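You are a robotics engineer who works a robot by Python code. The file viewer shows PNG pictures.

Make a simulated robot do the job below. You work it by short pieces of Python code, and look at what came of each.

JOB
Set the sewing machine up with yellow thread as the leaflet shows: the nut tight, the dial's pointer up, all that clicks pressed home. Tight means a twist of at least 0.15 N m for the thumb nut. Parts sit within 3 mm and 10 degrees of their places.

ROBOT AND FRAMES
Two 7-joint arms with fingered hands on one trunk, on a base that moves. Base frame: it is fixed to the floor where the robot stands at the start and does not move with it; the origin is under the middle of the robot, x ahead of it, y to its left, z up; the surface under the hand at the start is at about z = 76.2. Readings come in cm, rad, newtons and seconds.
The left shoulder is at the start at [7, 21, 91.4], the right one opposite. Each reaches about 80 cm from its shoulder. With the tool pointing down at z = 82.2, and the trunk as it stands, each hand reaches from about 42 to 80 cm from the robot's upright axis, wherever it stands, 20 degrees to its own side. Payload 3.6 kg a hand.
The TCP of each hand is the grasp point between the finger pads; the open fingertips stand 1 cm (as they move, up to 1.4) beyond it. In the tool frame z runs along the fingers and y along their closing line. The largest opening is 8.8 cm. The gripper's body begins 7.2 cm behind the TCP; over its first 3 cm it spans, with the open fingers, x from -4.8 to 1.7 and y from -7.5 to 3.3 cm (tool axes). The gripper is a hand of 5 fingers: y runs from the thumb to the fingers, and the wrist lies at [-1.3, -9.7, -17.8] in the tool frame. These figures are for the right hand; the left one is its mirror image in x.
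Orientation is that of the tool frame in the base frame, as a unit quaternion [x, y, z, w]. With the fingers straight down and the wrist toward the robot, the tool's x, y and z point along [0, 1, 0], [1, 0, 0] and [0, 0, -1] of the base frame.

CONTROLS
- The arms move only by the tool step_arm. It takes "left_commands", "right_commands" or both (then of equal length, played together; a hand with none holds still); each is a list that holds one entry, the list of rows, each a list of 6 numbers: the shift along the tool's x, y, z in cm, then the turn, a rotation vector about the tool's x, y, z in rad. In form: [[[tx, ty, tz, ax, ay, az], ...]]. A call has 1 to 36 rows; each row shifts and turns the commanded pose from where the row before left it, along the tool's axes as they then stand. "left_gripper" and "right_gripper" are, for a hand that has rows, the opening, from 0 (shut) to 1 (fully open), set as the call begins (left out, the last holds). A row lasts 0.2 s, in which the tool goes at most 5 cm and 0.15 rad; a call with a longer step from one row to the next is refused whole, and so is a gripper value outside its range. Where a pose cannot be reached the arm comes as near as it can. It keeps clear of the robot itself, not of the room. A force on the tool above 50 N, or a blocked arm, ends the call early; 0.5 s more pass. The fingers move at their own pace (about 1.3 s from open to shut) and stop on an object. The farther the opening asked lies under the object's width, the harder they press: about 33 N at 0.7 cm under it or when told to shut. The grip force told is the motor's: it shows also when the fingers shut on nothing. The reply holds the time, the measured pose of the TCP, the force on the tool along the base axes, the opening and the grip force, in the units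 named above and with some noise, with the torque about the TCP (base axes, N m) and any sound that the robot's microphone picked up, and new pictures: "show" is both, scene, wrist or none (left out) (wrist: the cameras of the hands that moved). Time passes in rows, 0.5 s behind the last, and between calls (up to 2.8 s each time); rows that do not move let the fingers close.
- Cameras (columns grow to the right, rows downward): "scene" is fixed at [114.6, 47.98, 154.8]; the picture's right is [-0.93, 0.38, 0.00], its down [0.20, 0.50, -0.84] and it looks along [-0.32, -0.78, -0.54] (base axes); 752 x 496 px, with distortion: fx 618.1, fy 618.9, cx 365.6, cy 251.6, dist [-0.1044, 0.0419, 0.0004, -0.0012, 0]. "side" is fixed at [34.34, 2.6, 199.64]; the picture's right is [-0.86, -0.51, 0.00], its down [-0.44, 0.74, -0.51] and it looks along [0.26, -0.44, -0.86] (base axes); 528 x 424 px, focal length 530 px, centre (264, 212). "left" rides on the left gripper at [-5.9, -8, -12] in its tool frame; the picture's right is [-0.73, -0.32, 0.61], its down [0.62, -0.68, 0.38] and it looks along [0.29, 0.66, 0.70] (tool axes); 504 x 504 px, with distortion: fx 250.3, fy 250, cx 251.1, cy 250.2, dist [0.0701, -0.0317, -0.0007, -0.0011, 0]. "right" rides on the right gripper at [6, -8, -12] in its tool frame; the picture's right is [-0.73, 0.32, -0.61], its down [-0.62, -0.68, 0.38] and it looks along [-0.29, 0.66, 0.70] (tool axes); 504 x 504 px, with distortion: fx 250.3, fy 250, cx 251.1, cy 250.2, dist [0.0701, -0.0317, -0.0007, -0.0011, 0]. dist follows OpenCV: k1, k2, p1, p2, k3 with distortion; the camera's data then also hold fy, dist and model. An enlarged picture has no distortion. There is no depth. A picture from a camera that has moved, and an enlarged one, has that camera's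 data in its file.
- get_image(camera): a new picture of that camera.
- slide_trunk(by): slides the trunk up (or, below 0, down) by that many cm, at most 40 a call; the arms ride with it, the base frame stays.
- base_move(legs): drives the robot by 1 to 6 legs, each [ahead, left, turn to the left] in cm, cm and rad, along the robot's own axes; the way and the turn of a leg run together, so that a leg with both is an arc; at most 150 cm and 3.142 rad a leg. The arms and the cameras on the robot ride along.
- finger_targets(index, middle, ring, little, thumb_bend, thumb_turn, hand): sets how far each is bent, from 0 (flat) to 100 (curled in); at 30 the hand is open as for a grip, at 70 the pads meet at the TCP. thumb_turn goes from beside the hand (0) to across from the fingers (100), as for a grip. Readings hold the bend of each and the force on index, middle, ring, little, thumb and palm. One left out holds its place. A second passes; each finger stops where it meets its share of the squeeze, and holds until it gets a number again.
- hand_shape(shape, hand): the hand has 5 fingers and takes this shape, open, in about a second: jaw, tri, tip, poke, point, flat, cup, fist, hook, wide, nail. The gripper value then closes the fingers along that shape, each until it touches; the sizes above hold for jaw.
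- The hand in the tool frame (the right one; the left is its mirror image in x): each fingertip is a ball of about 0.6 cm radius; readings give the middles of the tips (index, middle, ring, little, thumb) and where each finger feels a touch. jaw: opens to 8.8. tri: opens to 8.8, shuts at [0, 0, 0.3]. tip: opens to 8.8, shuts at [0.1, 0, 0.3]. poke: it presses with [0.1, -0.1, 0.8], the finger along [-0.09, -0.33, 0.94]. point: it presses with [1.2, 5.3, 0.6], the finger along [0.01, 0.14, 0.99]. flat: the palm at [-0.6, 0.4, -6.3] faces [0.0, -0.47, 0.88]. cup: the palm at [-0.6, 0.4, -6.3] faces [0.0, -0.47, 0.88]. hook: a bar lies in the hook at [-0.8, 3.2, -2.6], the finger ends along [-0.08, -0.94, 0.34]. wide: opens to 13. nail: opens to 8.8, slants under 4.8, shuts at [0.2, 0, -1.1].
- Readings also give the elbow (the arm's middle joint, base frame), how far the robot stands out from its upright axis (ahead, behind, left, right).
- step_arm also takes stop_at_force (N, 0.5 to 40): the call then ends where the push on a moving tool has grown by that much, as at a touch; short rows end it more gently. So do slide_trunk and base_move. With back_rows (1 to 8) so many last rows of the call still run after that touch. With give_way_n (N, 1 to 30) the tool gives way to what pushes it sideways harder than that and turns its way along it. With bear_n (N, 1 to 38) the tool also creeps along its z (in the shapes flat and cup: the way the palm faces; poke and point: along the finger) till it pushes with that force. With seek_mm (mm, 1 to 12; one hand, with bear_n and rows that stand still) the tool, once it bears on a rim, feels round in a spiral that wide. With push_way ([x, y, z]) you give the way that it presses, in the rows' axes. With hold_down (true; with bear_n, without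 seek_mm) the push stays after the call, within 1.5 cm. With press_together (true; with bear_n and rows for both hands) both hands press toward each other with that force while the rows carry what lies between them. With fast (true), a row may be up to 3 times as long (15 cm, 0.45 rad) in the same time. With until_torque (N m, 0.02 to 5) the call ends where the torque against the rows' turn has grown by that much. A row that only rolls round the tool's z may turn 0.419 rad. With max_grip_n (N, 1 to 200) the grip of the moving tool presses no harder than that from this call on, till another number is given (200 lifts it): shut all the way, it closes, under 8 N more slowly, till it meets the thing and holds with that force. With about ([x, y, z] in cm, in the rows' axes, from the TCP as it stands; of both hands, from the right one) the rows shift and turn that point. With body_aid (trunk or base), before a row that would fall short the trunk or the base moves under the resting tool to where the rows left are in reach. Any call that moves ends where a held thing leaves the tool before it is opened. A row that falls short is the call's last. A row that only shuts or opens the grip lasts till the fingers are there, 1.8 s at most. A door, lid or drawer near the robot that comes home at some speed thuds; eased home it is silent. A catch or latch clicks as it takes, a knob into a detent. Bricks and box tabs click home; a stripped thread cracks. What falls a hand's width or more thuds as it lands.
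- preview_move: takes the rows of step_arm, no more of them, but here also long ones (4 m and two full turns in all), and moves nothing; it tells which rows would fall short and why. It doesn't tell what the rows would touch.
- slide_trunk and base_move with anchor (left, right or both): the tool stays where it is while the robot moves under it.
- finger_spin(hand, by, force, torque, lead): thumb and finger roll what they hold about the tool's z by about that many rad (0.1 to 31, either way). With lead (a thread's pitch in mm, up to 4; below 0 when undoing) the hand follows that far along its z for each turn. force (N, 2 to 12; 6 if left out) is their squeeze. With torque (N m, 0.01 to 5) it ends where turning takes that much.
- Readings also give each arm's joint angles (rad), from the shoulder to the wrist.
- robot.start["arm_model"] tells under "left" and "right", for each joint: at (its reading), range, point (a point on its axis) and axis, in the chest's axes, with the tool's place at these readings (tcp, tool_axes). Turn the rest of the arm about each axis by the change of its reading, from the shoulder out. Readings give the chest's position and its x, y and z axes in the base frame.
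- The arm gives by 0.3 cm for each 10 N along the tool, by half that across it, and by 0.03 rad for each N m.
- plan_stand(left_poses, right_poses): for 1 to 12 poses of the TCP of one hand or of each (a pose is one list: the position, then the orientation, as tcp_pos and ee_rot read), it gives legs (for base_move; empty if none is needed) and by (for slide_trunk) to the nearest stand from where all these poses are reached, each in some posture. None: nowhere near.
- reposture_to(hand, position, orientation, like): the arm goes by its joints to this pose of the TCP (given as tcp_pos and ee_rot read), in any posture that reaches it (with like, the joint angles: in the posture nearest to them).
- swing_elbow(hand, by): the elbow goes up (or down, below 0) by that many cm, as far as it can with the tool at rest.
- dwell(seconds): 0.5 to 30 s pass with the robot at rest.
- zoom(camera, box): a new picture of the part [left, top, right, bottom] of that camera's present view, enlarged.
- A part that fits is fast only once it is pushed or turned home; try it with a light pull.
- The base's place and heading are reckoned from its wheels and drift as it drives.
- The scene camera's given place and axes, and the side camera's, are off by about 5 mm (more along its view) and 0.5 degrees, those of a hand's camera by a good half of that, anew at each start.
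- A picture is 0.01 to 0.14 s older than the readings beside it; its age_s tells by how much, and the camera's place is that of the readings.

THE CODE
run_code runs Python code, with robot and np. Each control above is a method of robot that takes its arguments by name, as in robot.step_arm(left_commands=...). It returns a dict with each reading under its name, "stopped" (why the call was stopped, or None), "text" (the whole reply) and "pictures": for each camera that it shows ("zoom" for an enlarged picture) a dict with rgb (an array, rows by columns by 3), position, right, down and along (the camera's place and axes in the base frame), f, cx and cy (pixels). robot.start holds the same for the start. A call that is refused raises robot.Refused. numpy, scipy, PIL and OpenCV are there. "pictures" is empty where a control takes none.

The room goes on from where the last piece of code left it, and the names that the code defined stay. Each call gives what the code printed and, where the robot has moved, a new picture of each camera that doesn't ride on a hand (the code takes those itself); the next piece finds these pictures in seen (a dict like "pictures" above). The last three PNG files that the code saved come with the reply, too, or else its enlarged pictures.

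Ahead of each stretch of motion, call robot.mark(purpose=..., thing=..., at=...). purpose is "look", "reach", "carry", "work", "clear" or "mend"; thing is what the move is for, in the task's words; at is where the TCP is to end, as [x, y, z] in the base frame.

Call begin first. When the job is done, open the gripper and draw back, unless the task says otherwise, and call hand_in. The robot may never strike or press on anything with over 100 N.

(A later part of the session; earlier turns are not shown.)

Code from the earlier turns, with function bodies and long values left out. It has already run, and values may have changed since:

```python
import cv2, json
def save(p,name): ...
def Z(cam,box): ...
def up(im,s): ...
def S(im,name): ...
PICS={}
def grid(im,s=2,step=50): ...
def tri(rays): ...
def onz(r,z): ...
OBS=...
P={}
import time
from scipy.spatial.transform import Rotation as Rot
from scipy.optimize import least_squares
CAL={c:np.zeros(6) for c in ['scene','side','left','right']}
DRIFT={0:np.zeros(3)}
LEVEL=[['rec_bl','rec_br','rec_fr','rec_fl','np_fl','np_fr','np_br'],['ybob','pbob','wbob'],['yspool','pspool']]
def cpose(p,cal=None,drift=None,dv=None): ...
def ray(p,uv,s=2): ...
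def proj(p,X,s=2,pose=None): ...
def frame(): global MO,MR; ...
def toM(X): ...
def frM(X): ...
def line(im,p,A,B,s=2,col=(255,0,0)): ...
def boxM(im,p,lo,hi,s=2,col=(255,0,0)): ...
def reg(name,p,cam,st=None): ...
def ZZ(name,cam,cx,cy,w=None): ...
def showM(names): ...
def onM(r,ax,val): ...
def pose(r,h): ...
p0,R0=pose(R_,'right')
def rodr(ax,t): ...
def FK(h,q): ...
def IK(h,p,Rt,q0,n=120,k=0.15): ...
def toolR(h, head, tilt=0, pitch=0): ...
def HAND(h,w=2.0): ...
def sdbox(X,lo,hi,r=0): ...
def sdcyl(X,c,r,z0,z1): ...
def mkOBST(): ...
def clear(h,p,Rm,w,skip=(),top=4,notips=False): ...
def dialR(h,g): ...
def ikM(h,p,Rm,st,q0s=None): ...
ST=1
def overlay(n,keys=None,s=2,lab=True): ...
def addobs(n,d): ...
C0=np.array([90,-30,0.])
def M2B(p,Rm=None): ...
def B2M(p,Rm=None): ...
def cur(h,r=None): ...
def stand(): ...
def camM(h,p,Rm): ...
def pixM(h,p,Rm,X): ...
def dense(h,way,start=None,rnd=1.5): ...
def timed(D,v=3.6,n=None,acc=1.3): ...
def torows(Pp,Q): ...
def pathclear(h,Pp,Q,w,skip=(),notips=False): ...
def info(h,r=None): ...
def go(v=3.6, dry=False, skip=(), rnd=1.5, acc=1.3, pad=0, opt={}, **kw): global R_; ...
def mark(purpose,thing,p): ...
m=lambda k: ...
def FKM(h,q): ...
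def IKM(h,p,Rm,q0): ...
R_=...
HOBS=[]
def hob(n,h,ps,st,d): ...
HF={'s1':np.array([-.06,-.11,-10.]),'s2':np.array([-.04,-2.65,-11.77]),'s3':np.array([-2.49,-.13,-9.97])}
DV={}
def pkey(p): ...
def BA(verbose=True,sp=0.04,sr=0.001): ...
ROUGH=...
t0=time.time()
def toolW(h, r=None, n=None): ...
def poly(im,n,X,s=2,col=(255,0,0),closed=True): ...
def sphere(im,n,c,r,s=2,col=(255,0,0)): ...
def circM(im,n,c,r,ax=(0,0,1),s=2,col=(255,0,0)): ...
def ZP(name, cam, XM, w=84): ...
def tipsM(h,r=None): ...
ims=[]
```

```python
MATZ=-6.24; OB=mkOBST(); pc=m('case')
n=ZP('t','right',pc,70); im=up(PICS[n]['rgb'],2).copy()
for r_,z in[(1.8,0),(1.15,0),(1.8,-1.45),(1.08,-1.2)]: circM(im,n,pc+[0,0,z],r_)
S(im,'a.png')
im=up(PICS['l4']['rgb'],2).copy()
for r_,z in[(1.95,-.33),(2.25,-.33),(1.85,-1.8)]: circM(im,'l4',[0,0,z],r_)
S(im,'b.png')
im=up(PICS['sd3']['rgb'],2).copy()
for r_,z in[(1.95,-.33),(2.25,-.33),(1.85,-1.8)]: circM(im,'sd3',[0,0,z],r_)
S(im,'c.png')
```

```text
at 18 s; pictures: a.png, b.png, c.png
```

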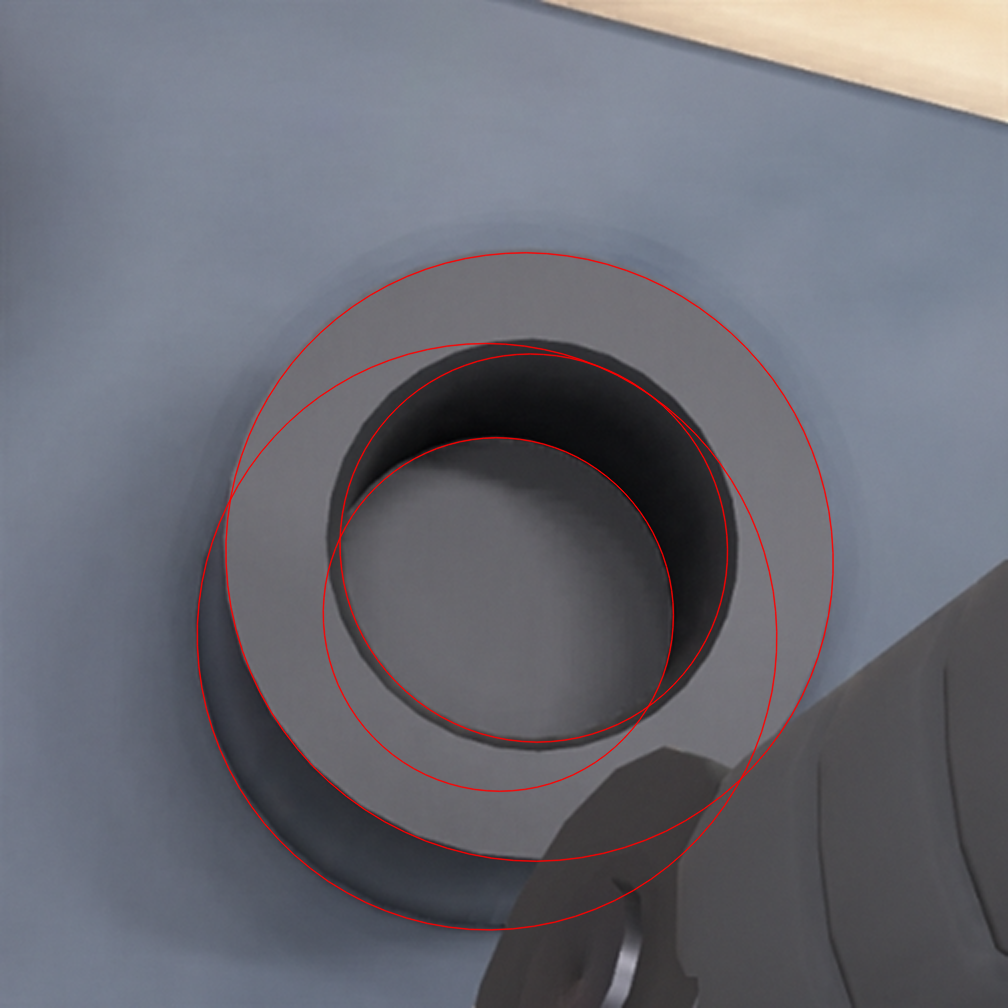

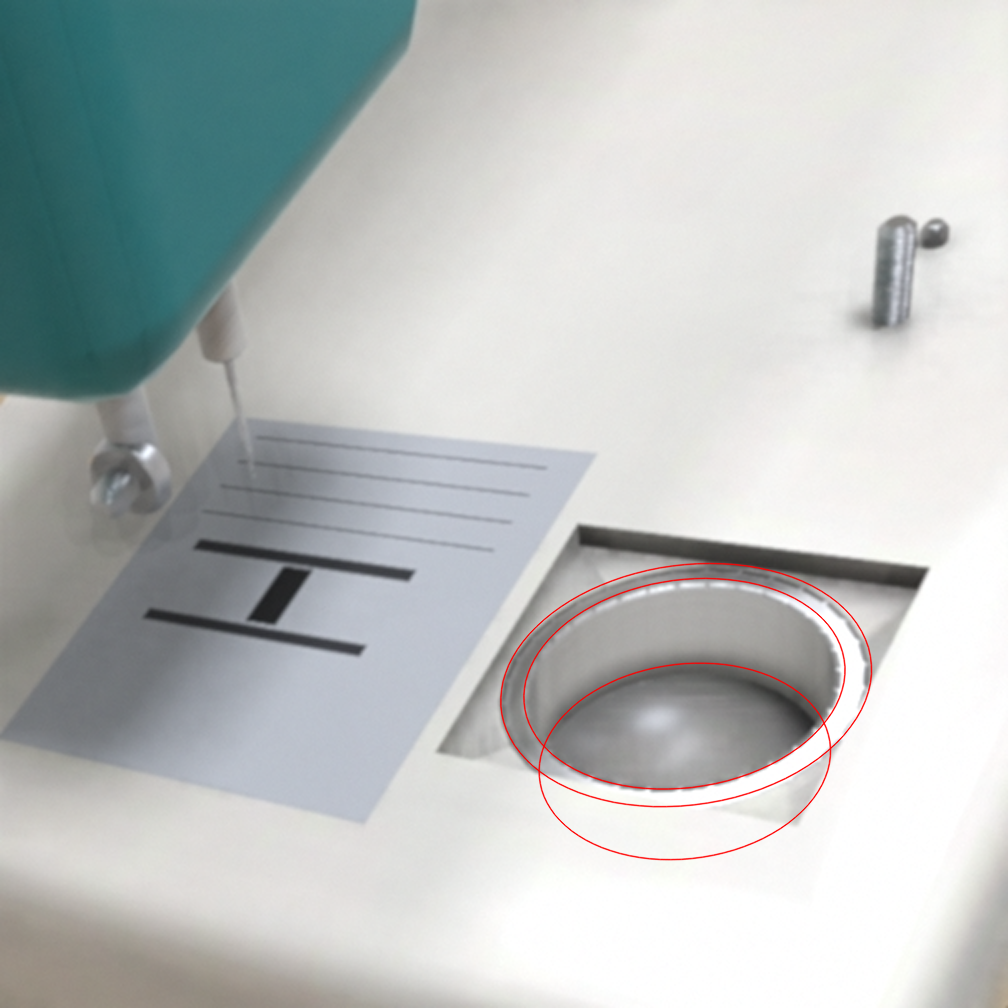

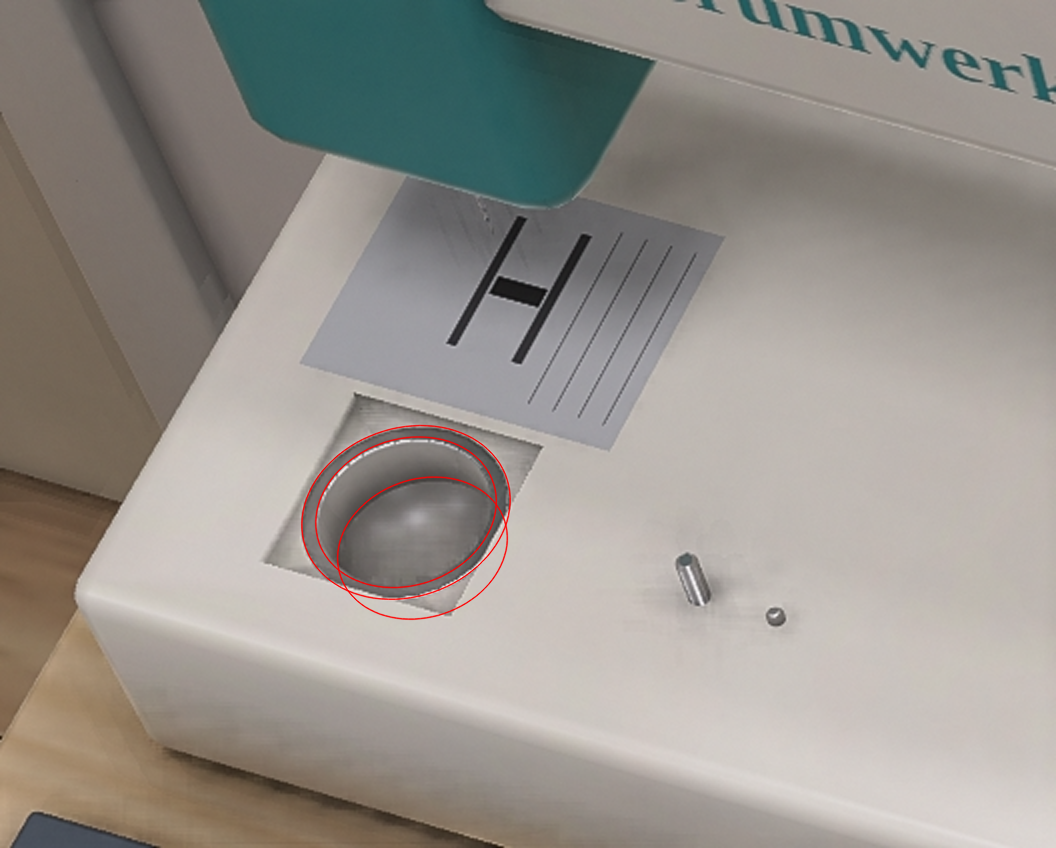

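```python
LOC={'left':np.zeros(3),'right':np.zeros(3)}
def cur(h,r=None):
    p,Rm=B2M(*pose(R_ if r is None else r,h)); return p+LOC[h],Rm
def setloc(h,n):
    LOC[h]=toM(toolW(h,n=n)[0])-toM(toolW(h)[0]); print('LOC',h,LOC[h].round(3))
def pinchT(h,r=None):
    T=np.array((R_ if r is None else r)[h+'_fingertips']); return (T[0]+T[4])/2
def at(X,Rm,pin=(0.03,0,0.25)): return (np.array(X,float)-Rm@np.array(pin),Rm)
setloc('right','r5'); setloc('left','l4')
Rcase=toolR('right',72,20)
mark('reach','bobbin case',pc)
go(right=[at(pc+[0,0,1.0],Rcase)],rw=4.6,v=2,opt=dict(max_grip_n=12))
print(tipsM('right'),pinchT('right'))
def look(h,X,w=110,circles=(),name='t',tips=True,cam=None,s=2):
    cam=cam or h
    n=ZP(name,cam,X,w); im=up(PICS[n]['rgb'],s).copy()
    if cam in LOC and PICS[n]['dv'] is None:
        o,Rc=cpose(PICS[n]); PICS[n]['dv']=np.r_[Rc.T@(MR@LOC[cam]),0,0,0]
    for c in circles: circM(im,n,*c,s=s)
    if tips:
        for t in tipsM(h): sphere(im,n,frM(t),0.56,s,(0,255,0))
    return im
S(look('right',pc,150,[(pc,1.8),(pc,1.22)]),'a.png')
```

```text
LOC right [-0.04  -0.095 -0.07 ]
LOC left [ 0.014 -0.001  0.006]
right M [ 29.96 -10.98  -3.6 ] F [0.1 0.1 0.2] w 4.49 grip 0.1 ff [0.0, 0.2, 0.0, 0.0, 0.1, 0.0] q [ 0.3   0.75 -1.02  1.99  0.   -1.06  1.62]
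   tips [0.0, 2.91, 0.36] [0.05, -2.91, 0.19] stopped None {"right joints allow a turn about the tool's z of": [0.349, -5.934]}
(array([30.74540283, -8.17384537, -3.93292296]), array([ 28.95753736, -13.71291648,  -3.77159011])) [0.025 0.    0.275]
at 20 s; pictures: scene, side, a.png
```

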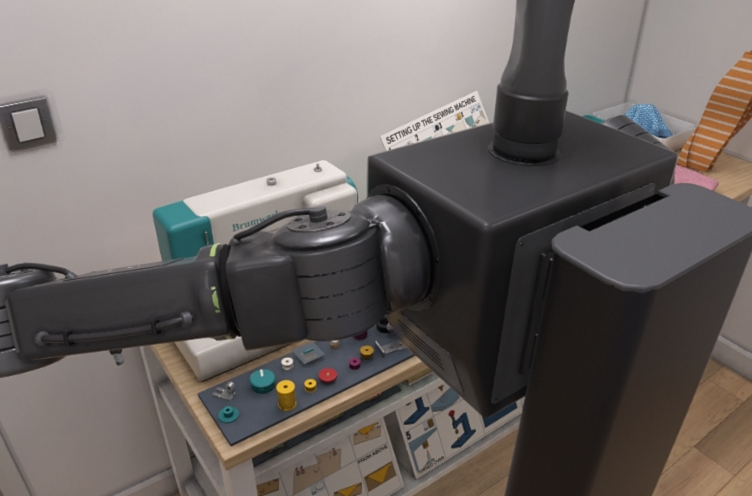

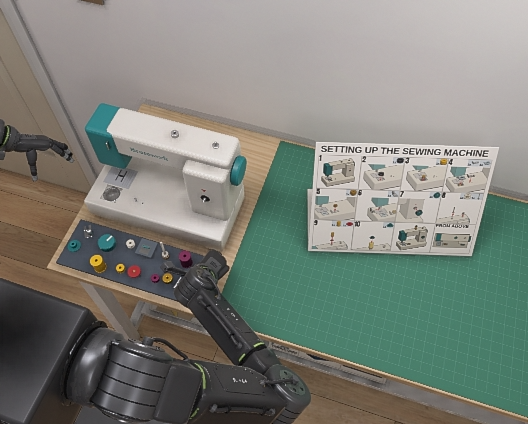

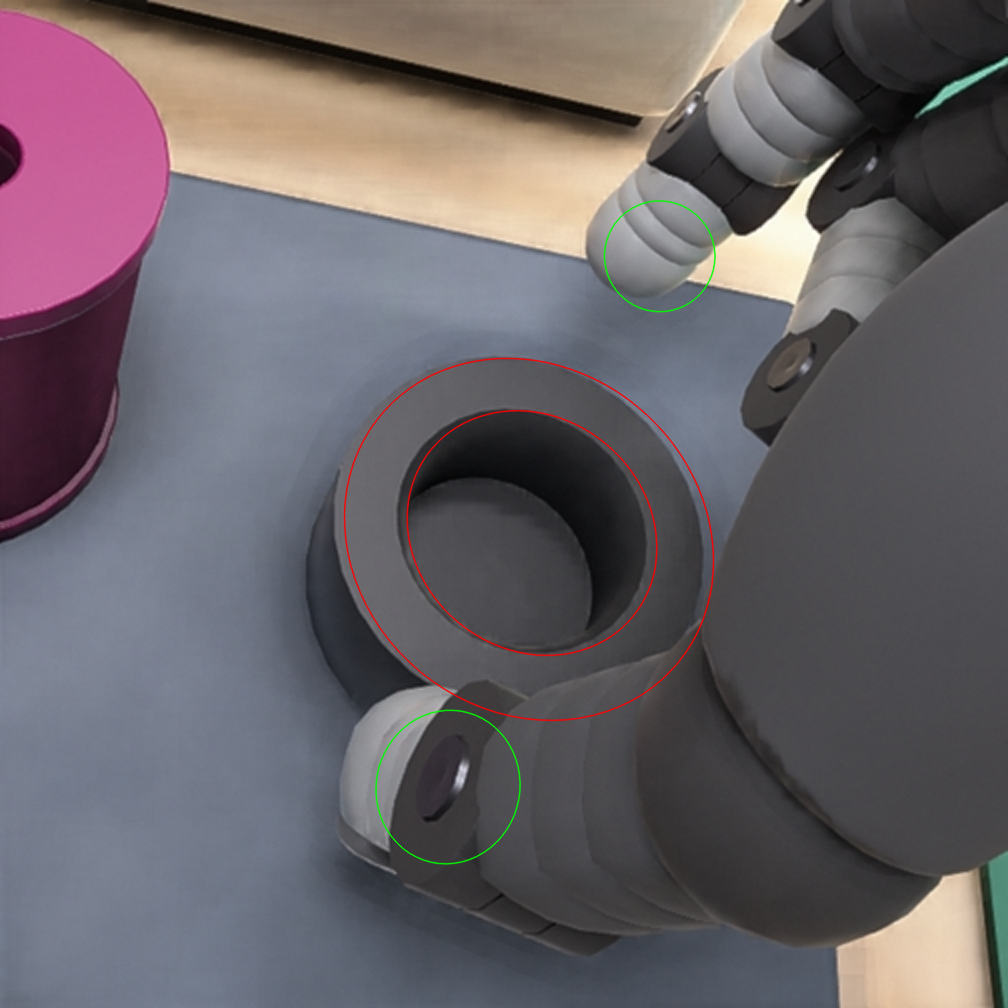

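```python
def camT(p,ps):
    pp,Rr=ps; Rc=np.array([p['right'],p['down'],p['along']]).T
    return Rr.T@(p['position']-pp),Rr.T@Rc
print(camT(PICS['t'],pose(R_,'right')))
print(camT(PICS['r1'],pose(robot.start,'right')))
print(camT(PICS['l1'],pose(robot.start,'left')))
z=robot.zoom(camera='right',box=[100,100,400,400]); print(z.keys(), z['text'], z['pictures']['zoom']['position'],PICS['t']['position'])
print(R_['text'])
```

```text
(array([  5.95492933,  -7.79469287, -11.91824147]), array([[-0.72775178, -0.62192874, -0.28927437],
       [ 0.32299769, -0.68285836,  0.65543462],
       [-0.60506655,  0.38351753,  0.69779238]]))
(array([  5.80541913,  -8.0059482 , -12.05105814]), array([[-0.72413762, -0.62481937, -0.29169498],
       [ 0.32205607, -0.68060156,  0.65805572],
       [-0.6097631 ,  0.38265814,  0.69412148]]))
(array([ -5.98322675,  -7.85677325, -11.85737373]), array([[-0.72665872,  0.62285754,  0.28971564],
       [-0.32194128, -0.68135754,  0.65728436],
       [ 0.60682877,  0.38444548,  0.69568149]]))
dict_keys(['stopped', 'text', '1.71 times; it has an f, cx and cy of its own', 'pictures']) 1.71 times; it has an f, cx and cy of its own [ 77.32 -29.25  92.61] [ 77.32 -29.25  92.61]
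clock: 19.8
left_tcp_pos: [121.36, -37.07, 88.04]
left_ee_rot: [0.967, -0.188, -0.17, -0.034]
left_wrist_force: [0.1, 0.1, 0.3]
left_moment: [-0.02, 0.02, -0.03]
left_width: 8.77
left_finger_force: 0.0
left_shape: jaw
left_bend: [30.0, 30.0, 30.0, 30.0, 30.0, 97.0]
left_finger forces: [0.1, 0.0, 0.0, 0.0, 0.0, 0.1]
left_fingertips: [[-0.52, 4.83, 0.25], [0.89, 4.94, 0.31], [2.3, 5.03, 0.02], [3.61, 4.83, -1.64], [0.03, -5.0, 0.09]]
left_joint angles: [1.309, 1.065, -1.812, 1.257, 2.409, -0.721, -0.805]
left_elbow: [128.5, -4.94, 117.84]
right_tcp_pos: [75.16, -36.92, 79.39]
right_ee_rot: [0.984, -0.043, 0.175, 0.009]
right_wrist_force: [-0.1, -0.1, 0.2]
right_moment: [-0.01, 0.0, 0.0]
right_width: 4.49
right_finger_force: 0.1
right_shape: tip
right_bend: [49.0, 93.0, 95.0, 96.0, 51.0, 100.0]
right_finger forces: [0.0, 0.2, 0.0, 0.0, 0.1, 0.0]
right_fingertips: [[0.0, 2.91, 0.36], [-0.81, -0.3, -3.97], [-2.09, -0.65, -4.75], [-3.1, -0.75, -5.17], [0.05, -2.91, 0.19]]
right_joint angles: [0.298, 0.749, -1.023, 1.986, 0.005, -1.065, 1.625]
right_elbow: [41.88, -14.96, 100.75]
right joints allow a turn about the tool's z of: [0.349, -5.934]
trunk travel left (down, up): [-76.5, 17.5]
robot x, y, heading: [78.15, 8.6, -1.365]
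stands out: [60.6, 26.7, 53.2, 47.4]
chest position: [78.16, 8.28, 123.11]
chest axes: [[0.2075, -0.9782, -0.0023], [0.9782, 0.2075, -0.0007], [0.0011, -0.0021, 1.0]]
at 20 s; pictures: 084_zoom.png
```

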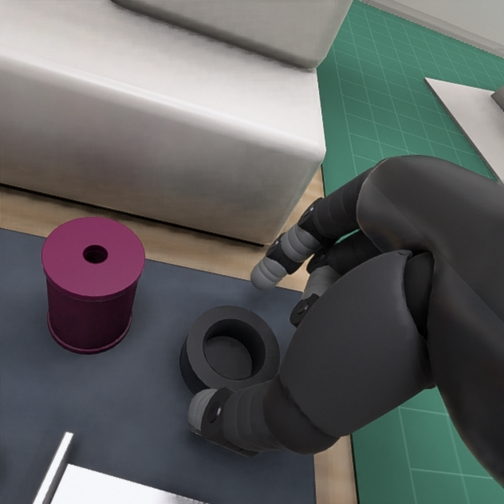

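```python
R1=robot.dwell(seconds=0.5)
for h in('right','left'):
    g=robot.get_image(camera=h); p=g['pictures'][h]
    print(h,R_[h+'_tcp_pos'],R1[h+'_tcp_pos'],R_[h+'_ee_rot'],R1[h+'_ee_rot'],p['position'],camT(p,pose(R1,h))[0].round(2),camT(p,pose(R1,h))[1][:,2].round(4),R1[h+'_fingertips'][0],R1[h+'_fingertips'][4])
print(PICS['l4']['position'],R1['chest position'])
```

```text
right [75.16, -36.92, 79.39] [75.15, -36.87, 79.41] [0.984, -0.043, 0.175, 0.009] [0.984, -0.043, 0.175, 0.009] [ 77.31 -29.21  92.63] [  5.96  -7.78 -11.92] [-0.2894  0.6553  0.6978] [0.0, 2.91, 0.36] [0.05, -2.91, 0.19]
left [121.36, -37.07, 88.04] [121.36, -37.07, 88.05] [0.967, -0.188, -0.17, -0.034] [0.967, -0.188, -0.17, -0.034] [122.92 -29.14 101.15] [ -5.9   -7.96 -11.78] [0.2893 0.6577 0.6954] [-0.52, 4.83, 0.25] [0.03, -5.0, 0.09]
[122.91 -29.14 101.13] [78.16, 8.29, 123.11]
at 20 s; pictures: scene, side
```

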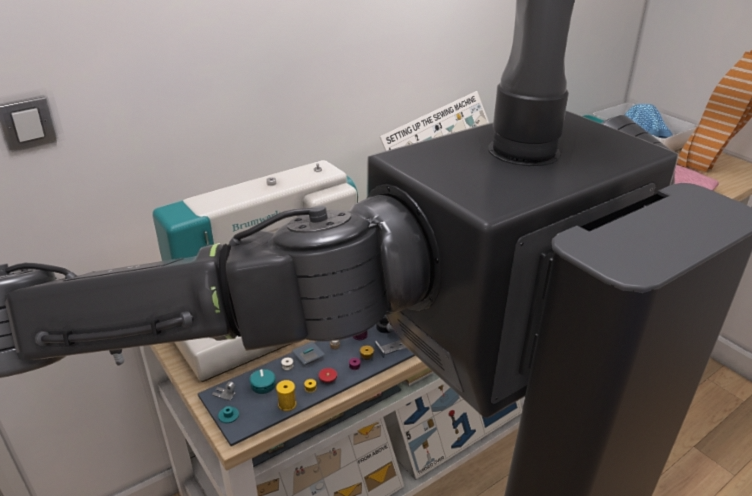

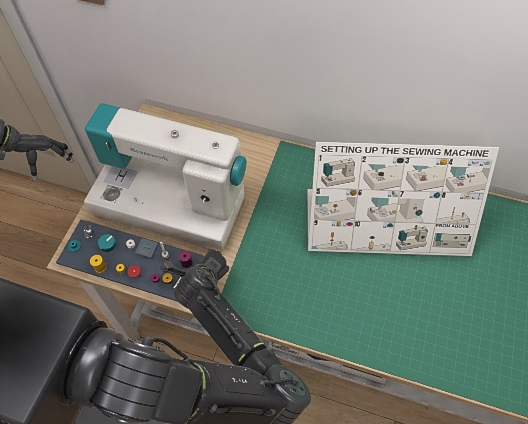

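```python
R_=R1
def orth(A): U,_,Vt=np.linalg.svd(A); return U@Vt
gr=robot.get_image(camera='right')['pictures']['right']; gl=robot.get_image(camera='left')['pictures']['left']
Mx=np.diag([-1,1,1.])
rs=[camT(gr,pose(R_,'right')),camT(PICS['r1'],pose(robot.start,'right'))]
ls=[camT(gl,pose(R_,'left')),camT(PICS['l1'],pose(robot.start,'left'))]
Rn=orth(sum(x[1] for x in rs)+sum(Mx@x[1]@Mx for x in ls)); tn=(sum(x[0] for x in rs)+sum(Mx@x[0] for x in ls))/4
print(tn,Rn)
RN={'right':Rn,'left':Mx@Rn@Mx}
TN={'right':np.array([5.95,-7.95,-11.95]),'left':np.array([-5.95,-7.95,-11.95])}
# true camera pose in the tool frame
HE={h:(TN[h]+RN[h]@CAL[h][:3],RN[h]@Rot.from_rotvec(CAL[h][3:]).as_matrix()) for h in RN}; print(HE['right'][0],HE['left'][0])
def tipov(n,h,T,s=2):
    im=up(PICS[n]['rgb'],s).copy(); o,Rc=cpose(PICS[n],dv=PICS[n].get('dv')); Rt=Rc@HE[h][1].T; pt=o-Rt@HE[h][0]
    for t,r_ in zip(T,(0.55,0.65)): sphere(im,n,pt+Rt@np.array(t),r_,s,(0,255,0))
    return im
ZZ('ti','right',252,262,60); ZZ('tt','right',225,340,60)
T=[R_['right_fingertips'][i] for i in(0,4)]
ZZ('li','left',240,243,60); ZZ('lt','left',300,395,70); TL=[R_['left_fingertips'][i] for i in(0,4)]
S(np.vstack([np.hstack([tipov('ti','right',T,1),tipov('tt','right',T,1)]),np.hstack([tipov('li','left',TL,1),tipov('lt','left',TL,1)])]),'a.png')
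S(tipov('rF2','right',[[0.02,4.85,0.18],[0.03,-4.99,0.11]],4)[850:1750,650:1350],'b.png')
```

```text
[  5.91182084  -7.90195919 -11.9010371 ] [[-0.72618067 -0.62333256 -0.29003129]
 [ 0.32239576 -0.68134883  0.65713373]
 [-0.60722533  0.38369296  0.69574213]]
[  6.07282585  -7.97618028 -11.69439662] [ -5.90731369  -7.41051996 -12.06084745]
at 20 s; pictures: a.png, b.png
```

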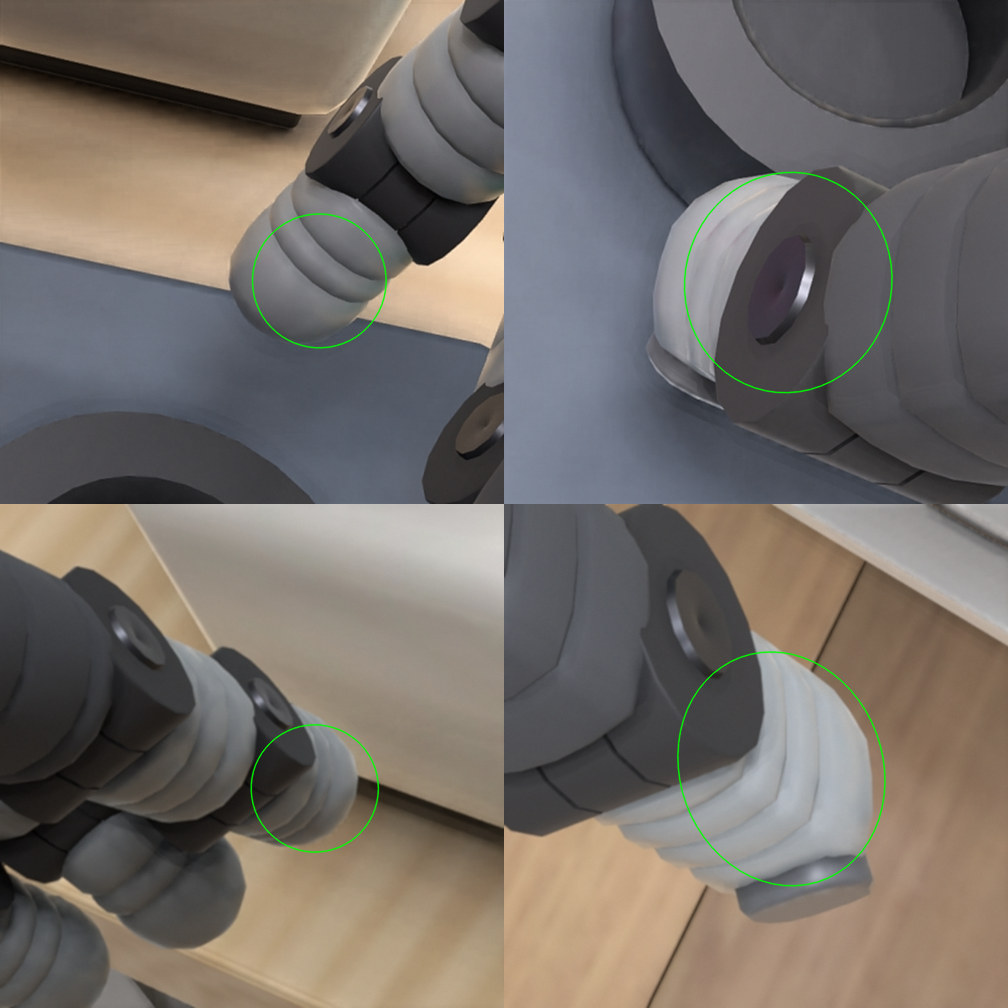

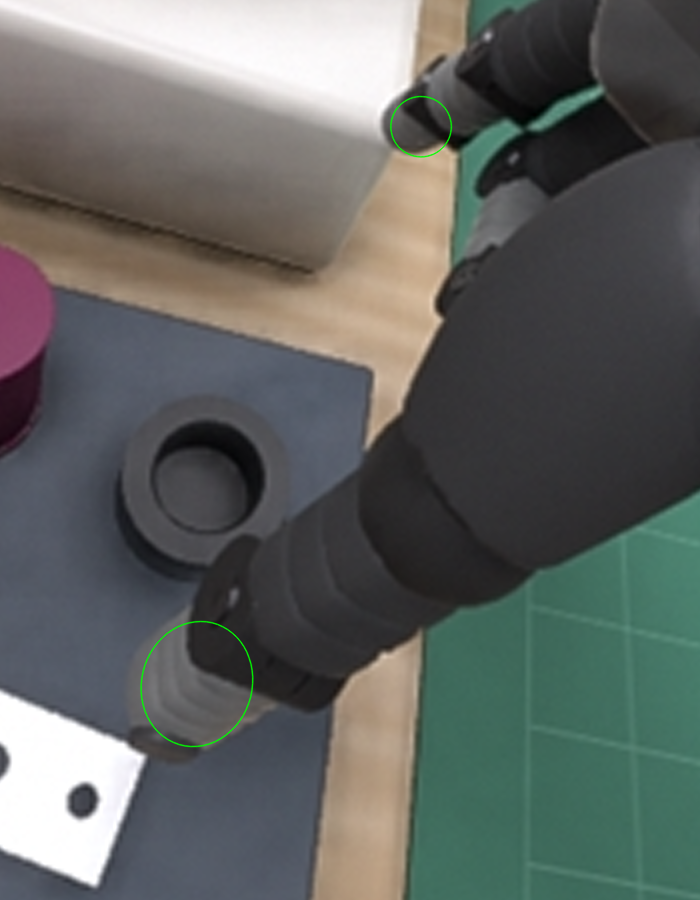

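```python
TN={'right':np.array([5.95,-7.98,-11.98]),'left':np.array([-5.95,-7.98,-11.98])}
def nrm(n,uv,s): p=PICS[n]; return np.array([((uv[0]+.5)/s-p['cx'])/p['f'],((uv[1]+.5)/s-p['cy'])/p['f']])
TOBS=[('right',np.array(T[0]),nrm('ti',(297,277),1),.03),('right',np.array(T[1]),nrm('tt',(256,285),1),.06),
      ('right',np.array([0.02,4.85,0.18]),nrm('rF2',(650+413,850+124),4),.04),('right',np.array([0.03,-4.99,0.11]),nrm('rF2',(650+187,850+683),4),.06),
      ('left',np.array(TL[0]),nrm('li',(292,281),1),.03),('left',np.array(TL[1]),nrm('lt',(266,262),1),.06)]
import inspect
src='''
def BA(verbose=True,sp=0.04,sr=0.001):
    keys=[k for k in OBS if len(OBS[k])>=2]; cams=list(CAL); hf=list(HF)
    names=sorted(set(n for k in keys for n,_ in OBS[k])|set(o[0] for o in HOBS))
    pks=sorted(set(pkey(PICS[n]) for n in names if PICS[n]['cam'] in('left','right')))
    sts=[s for s in DRIFT if s!=0]
    for k in keys:
        if k not in P: P[k]=tri([ray(n,uv) for n,uv in OBS[k]])[0]
    x0=np.concatenate([CAL[c] for c in cams]+[DRIFT[s] for s in sts]+[DV.get(k,np.zeros(6)) for k in pks]+[HF[k] for k in hf]+[P[k] for k in keys])
    j1=24+3*len(sts); j2=j1+6*len(pks); j3=j2+3*len(hf)
    G={n:[] for n in names}
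    for i,k in enumerate(keys):
        for n,uv in OBS[k]:
            dist=np.linalg.norm(P[k]-PICS[n]['position']); sg=np.hypot(1.0,(0.012 if k not in ROUGH else 0.04)*2*PICS[n]['f']/dist)
            G[n].append((i,uv[0],uv[1],sg))
    G={n:np.array(v).reshape(-1,4) for n,v in G.items()}
    def un(x):
        cal={c:x[6*i:6*i+6] for i,c in enumerate(cams)}; dr={0:np.zeros(3)}
        for i,s in enumerate(sts): dr[s]=x[24+3*i:27+3*i]
        return cal,dr,dict(zip(pks,x[j1:j2].reshape(-1,6))),dict(zip(hf,x[j2:j3].reshape(-1,3))),x[j3:].reshape(-1,3)
    cache={}
    def f(x):
        cal,dr,dv,hfp,pts=un(x); r=[]; poses={}
        for n in names:
            p=PICS[n]; d=dv.get(PK[n]); ck=(PK[n],cal[p['cam']].tobytes(),dr[p['st']].tobytes(),None if d is None else d.tobytes())
            if ck not in cache: cache[ck]=cpose(p,cal,dr,d)
            poses[n]=cache[ck]; g=G[n]
            if len(g): r.append(((proj(n,pts[g[:,0].astype(int)],pose=poses[n]).reshape(-1,2)-g[:,1:3])/g[:,3:]).ravel())
        for n,h,(pp,Rr),st_,k,uv in HOBS:
            X=pp+Rr@(hfp[k]*([1,1,1] if h=='right' else [-1,1,1])); d=dr[st_]; X=rodr([0,0,1],d[2])@(X-C0)+C0+[d[0],d[1],0]
            r.append((proj(n,X,pose=poses[n])-uv)/12)
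        he={h:(TN[h]+RN[h]@cal[h][:3],RN[h]@Rot.from_rotvec(cal[h][3:]).as_matrix()) for h in RN}
        for h,t,xy,sg in TOBS:
            Y=(t-he[h][0])@he[h][1]; r.append((Y[:2]-xy*Y[2])/sg)
        for c in cams:
            r.append(cal[c]/(np.array([.3,.3,.5,.005,.005,.005]) if c in('scene','side') else np.array([.18,.18,.25,.003,.003,.003])))
        r.append((x[j1:j2].reshape(-1,6)/np.array([sp]*3+[sr]*3)).ravel())
        for g in LEVEL:
            z=np.array([pts[keys.index(k),2] for k in g]); r.append((z-z.mean())/0.01)
        return np.concatenate(r)
    PK={n:pkey(PICS[n]) for n in names}
    s=least_squares(f,x0,loss='soft_l1',f_scale=2,x_scale='jac',max_nfev=30)
    cal,dr,dv,hfp,pts=un(s.x); CAL.update(cal); DRIFT.update(dr); DV.update(dv); HF.update(hfp); P.update(dict(zip(keys,pts)))
    for n,p in PICS.items(): p['dv']=DV.get(pkey(p))
    frame()
    HE.update({h:(TN[h]+RN[h]@CAL[h][:3],RN[h]@Rot.from_rotvec(CAL[h][3:]).as_matrix()) for h in RN})
    print('cost',round(s.cost,1),'n',len(s.fun),'drift',DRIFT[ST].round(4),'MO',MO.round(2))
    for c in cams: print(c,CAL[c][:3].round(2),np.degrees(CAL[c][3:]).round(2))
    for k in pks: print(k[0],np.array(k[1:4]),DV[k][:3].round(2),np.degrees(DV[k][3:]).round(2))
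    print('tips',[(((t-HE[h][0])@HE[h][1])[:2]-xy*((t-HE[h][0])@HE[h][1])[2]).round(2).tolist() for h,t,xy,sg in TOBS])
    if verbose:
        for k in keys: print(k,toM(P[k]).round(2),[round(float(np.linalg.norm(proj(n,P[k])-uv)),1) for n,uv in OBS[k]])
'''
exec(src)
LOC={'left':np.zeros(3),'right':np.zeros(3)}
BA(False)
ZZ('r8','right',150,290,220); S(overlay('r8',lab=False),'a.png')
ZZ('r9','right',120,420,168); S(overlay('r9',lab=False),'b.png')
```

```text
cost 91.9 n 462 drift [ 0.0403 -0.4581 -0.0046] MO [106.69 -41.34  82.82]
scene [0.15 0.53 0.21] [ 0.11  0.02 -0.19]
side [-0.05 -0.02 -0.04] [ 0.21 -0.09 -0.34]
left [-0.12 -0.4   0.37] [ 0.02 -0.38  0.3 ]
right [-0.11  0.07  0.23] [ 0.21 -0.08  0.24]
left [ 48.5    0.76 110.91] [ 0.01  0.   -0.02] [0.01 0.02 0.01]
left [ 88.89 -38.81 142.52] [-0.05 -0.02 -0.  ] [ 0.03 -0.05  0.04]
left [122.91 -29.14 101.13] [-0.01 -0.04  0.03] [-0.02 -0.03 -0.03]
right [ 29.34 -35.16 115.31] [-0.01 -0.03  0.01] [ 0.05 -0.02  0.06]
right [ 49.93 -27.83 146.75] [ 0.01 -0.    0.01] [ 0.01  0.06 -0.01]
right [ 75.45 -28.56  99.49] [-0.06  0.12 -0.02] [-0.07 -0.1  -0.03]
tips [[0.04, -0.01], [0.02, -0.05], [0.0, 0.0], [-0.05, -0.02], [0.04, 0.02], [-0.08, 0.02]]
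at 20 s; pictures: a.png, b.png
```

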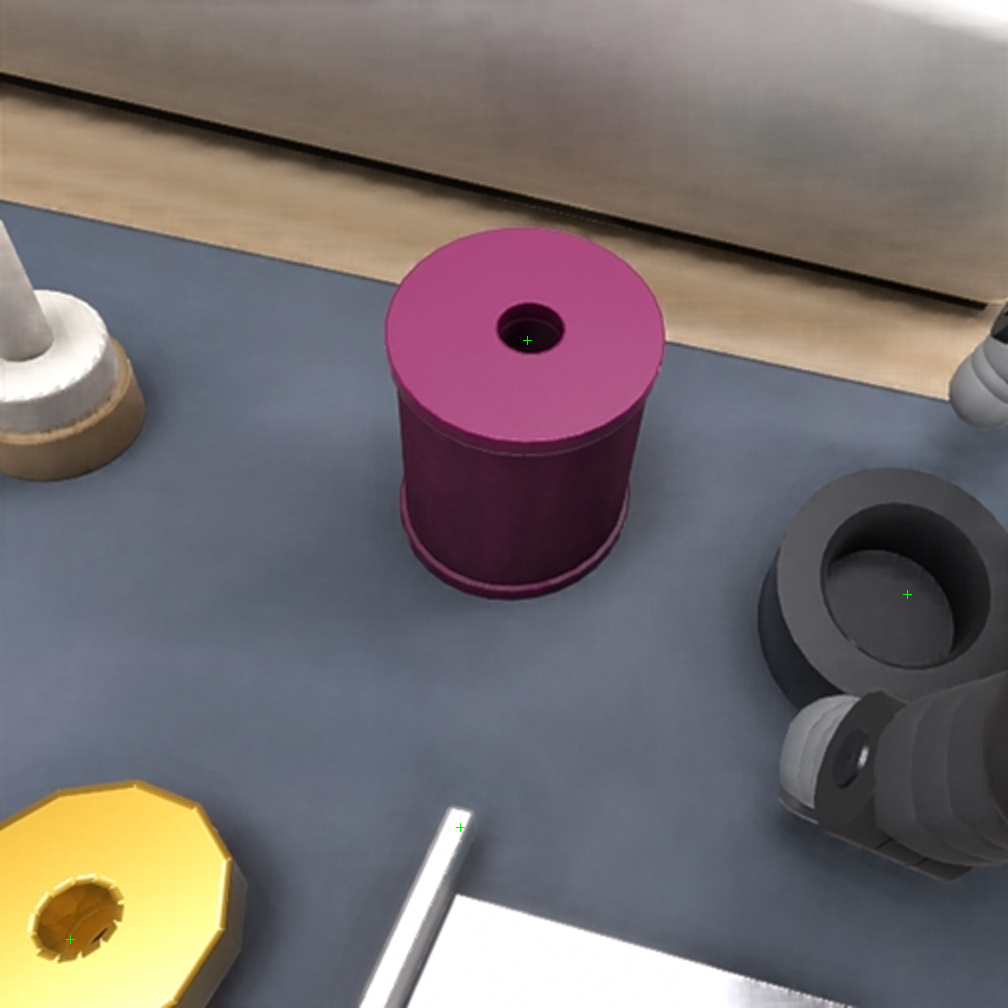

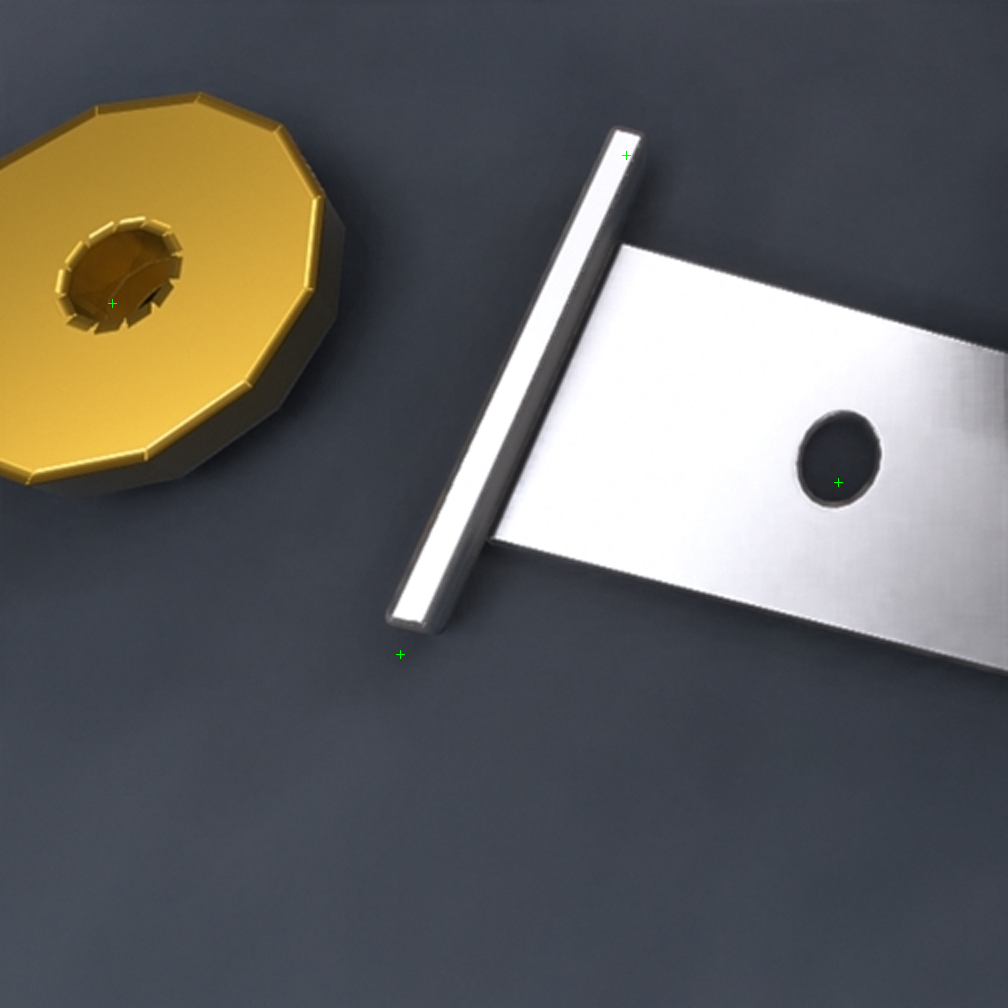

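```python
addobs('r8',{'pspool':(531,327),'case':(906,585),'nut':(77,918),'g_f1':(459,809)})
addobs('r9',{'g_h1':(839,458),'g_f2':(407,623)})
BA(False,sp=0.1,sr=0.003)
CORR={h:(np.eye(3),np.zeros(3),np.zeros(3)) for h in RN}   # rotation, pivot, shift (world)
CAMNOW={}
def camnow(h):
    key=(h,R_['clock'])
    if key not in CAMNOW:
        p=robot.get_image(camera=h)['pictures'][h]; CAMNOW[key]=dict(p,cam=h,st=ST)
    return CAMNOW[key]
def corrpose(h,o,Rc):
    dR,pv,sh=CORR[h]; return dR@(o-pv)+pv+sh,dR@Rc
def cur(h,r=None):
    o,Rc=corrpose(h,*cpose(camnow(h))); Rt=Rc@HE[h][1].T
    return toM(o-Rt@HE[h][0]),MR.T@Rt
def setcorr(h,n):
    o0,R0_=cpose(PICS[n]); o1,R1_=cpose(PICS[n],dv=PICS[n]['dv']); dR=R1_@R0_.T
    pt=o0-(R0_@HE[h][1].T)@HE[h][0]; old=cur(h)[0]
    CORR[h]=(dR,o0,o1-o0); print('corr',h,'tcp shift',(cur(h)[0]-old).round(3),'total',((dR@(pt-o0)+o1-pt)@MR).round(2),np.degrees(Rot.from_matrix(dR).as_rotvec()@MR).round(2))
def usecorr(n):
    p=PICS[n]; h=p['cam']
    if h in RN:
        o0,R0_=cpose(p); o1,R1_=corrpose(h,o0,R0_)
        # dv adds to the mount's calibration
        Rg=orth(np.array([p['right'],p['down'],p['along']]).T); Rz=rodr([0,0,1],DRIFT[p['st']][2])
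        p['dv']=np.r_[(Rz@Rg).T@(o1-o0),Rot.from_matrix((Rz@Rg).T@R1_).as_rotvec()-CAL[h][3:]]
def look(h,X,w=110,circles=(),name='t',tips=True,cam=None,s=2,marks=False):
    cam=cam or h
    n=ZP(name,cam,X,w); usecorr(n)
    im=overlay(n,lab=False,s=s) if marks else up(PICS[n]['rgb'],s).copy()
    for c in circles: circM(im,n,*c,s=s)
    if tips:
        for t,r_ in zip(tipsM(h),(.55,.65)): sphere(im,n,frM(t),r_,s,(0,255,0))
    return im
def locate(h,obs,sp=0.12,sr=0.003):
    # obs: list of (picture, machine-frame point or mark name, pixel)
    n0=obs[0][0]
    def f(dv):
        r=[dv/np.array([sp]*3+[sr]*3)]
        for n,k,uv in obs:
            X=P[k] if isinstance(k,str) else frM(k); ps=cpose(PICS[n],dv=dv)
            r.append((proj(n,X,pose=ps)-uv)/np.hypot(1,0.015*2*PICS[n]['f']/np.linalg.norm(X-ps[0])))
        return np.concatenate(r)
    s=least_squares(f,np.zeros(6))
    for n,_,_ in obs: PICS[n]['dv']=s.x
    print('resid',s.fun[6:].round(1)); setcorr(h,n0)
setcorr('right','r8'); setcorr('left','l4'); OB=mkOBST(); pc=m('case'); print(pc,tipsM('right'))
S(look('right',pc,150,[(pc,1.8),(pc,1.22)]),'a.png')
```

```text
cost 79.7 n 480 drift [ 0.0046 -0.4042 -0.0055] MO [106.67 -41.31  82.84]
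scene [0.07 0.41 0.22] [ 0.05  0.08 -0.17]
side [-0.03 -0.09 -0.02] [ 0.16 -0.11 -0.26]
left [-0.15 -0.39  0.39] [-0.01 -0.24  0.26]
right [-0.1   0.04  0.21] [ 0.14 -0.07  0.18]
left [ 48.5    0.76 110.91] [ 0.    0.01 -0.02] [ 0.08 -0.13  0.06]
left [ 88.89 -38.81 142.52] [-0.1  -0.06  0.01] [ 0.05 -0.14  0.09]
left [122.91 -29.14 101.13] [-0.04 -0.11  0.02] [-0.1  -0.09 -0.01]
right [ 29.34 -35.16 115.31] [-0.06 -0.04  0.03] [ 0.12 -0.05  0.22]
right [ 49.93 -27.83 146.75] [ 0.01 -0.03 -0.  ] [0.08 0.09 0.02]
right [ 75.45 -28.56  99.49] [-0.05  0.09  0.02] [-0.08 -0.22  0.03]
right [ 77.31 -29.21  92.63] [-0.02  0.09 -0.08] [-0.02 -0.04 -0.12]
tips [[0.03, 0.0], [0.01, -0.05], [-0.01, 0.01], [-0.06, -0.02], [0.03, 0.0], [-0.09, 0.01]]
corr right tcp shift [-0.025 -0.128 -0.007] total [-0.02 -0.13 -0.01] [-0.06 -0.04  0.11]
corr left tcp shift [0.031 0.082 0.055] total [0.03 0.08 0.06] [0.01 0.1  0.09]
[ 29.80442786 -10.93142659  -4.76182116] (array([30.62919511, -8.11671869, -3.85678597]), array([ 28.84498815, -13.65641413,  -3.67739825]))
at 20 s; pictures: a.png
```

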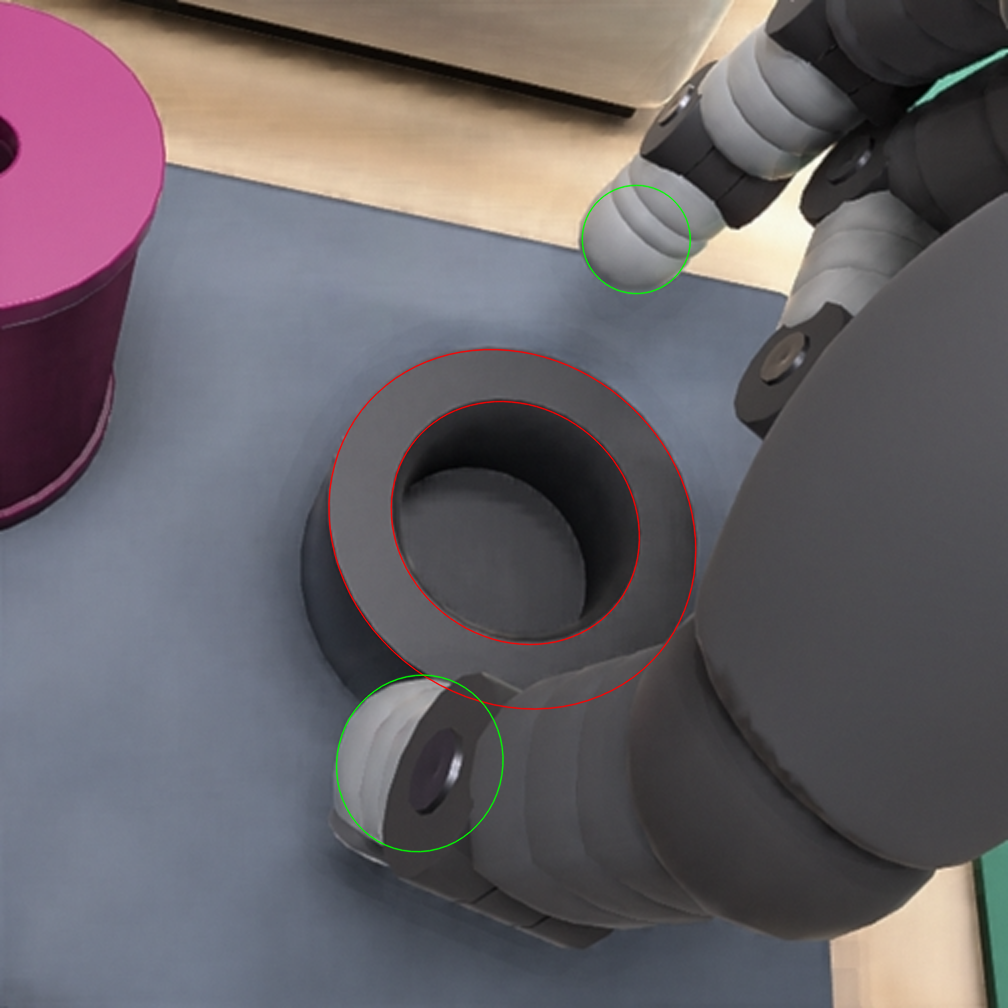

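```python
def grip(h,w=0,n=None,rows=1,**kw):
    global R_
    a={h+'_commands':[[[0.]*6]*rows],h+'_gripper':float(w/8.8)}
    if n: a['max_grip_n']=n
    R_=robot.step_arm(**a,**kw); info(h); return R_
Rcase=toolR('right',72,20,1.5)
go(right=[at(pc+[0,0,-0.33],Rcase,(0.02,0,0.28))],v=1)
print(tipsM('right'))
grip('right',0,12)
print(tipsM('right'))
S(look('right',pc,150,[(pc,1.8),(pc,1.22)]),'a.png')
```

```text
right M [ 29.95 -10.99  -4.74] F [ 1.1 -0.2  0.3] w 4.49 grip 0.1 ff [0.0, 0.0, 0.1, 0.0, 0.0, 0.1] q [ 0.29  0.74 -1.04  1.96 -0.05 -1.06  1.66]
   tips [0.0, 2.91, 0.36] [0.05, -2.91, 0.19] stopped None {"right joints allow a turn about the tool's z of": [0.349, -5.934]}
(array([30.75546693, -8.19012734, -5.02575906]), array([ 28.92076585, -13.71585509,  -4.96247584]))
right M [ 29.97 -10.99  -4.77] F [ 0.2 -0.9  0.7] w 3.13 grip 11.9 ff [10.6, 0.1, 0.1, 0.0, 10.7, 0.0] q [ 0.29  0.74 -1.04  1.96 -0.05 -1.06  1.66]
   tips [0.1, 2.13, 0.23] [0.0, -2.13, 0.17] stopped None {'left_mean force': [-0.19, 0.17, -0.3], 'right_mean force': [0.08, 0.18, 0.15], 'right_touch': [[-0.05, 1.75, 0.36], None, None, None, [0.16, -1.83, 0.32]], "right joints allow a turn about the tool's z of": [0.349, -5.934]}
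(array([30.48472963, -8.91460997, -4.9141337 ]), array([ 29.24269904, -12.99075193,  -4.9743559 ]))
at 22 s; pictures: scene, side, a.png
```

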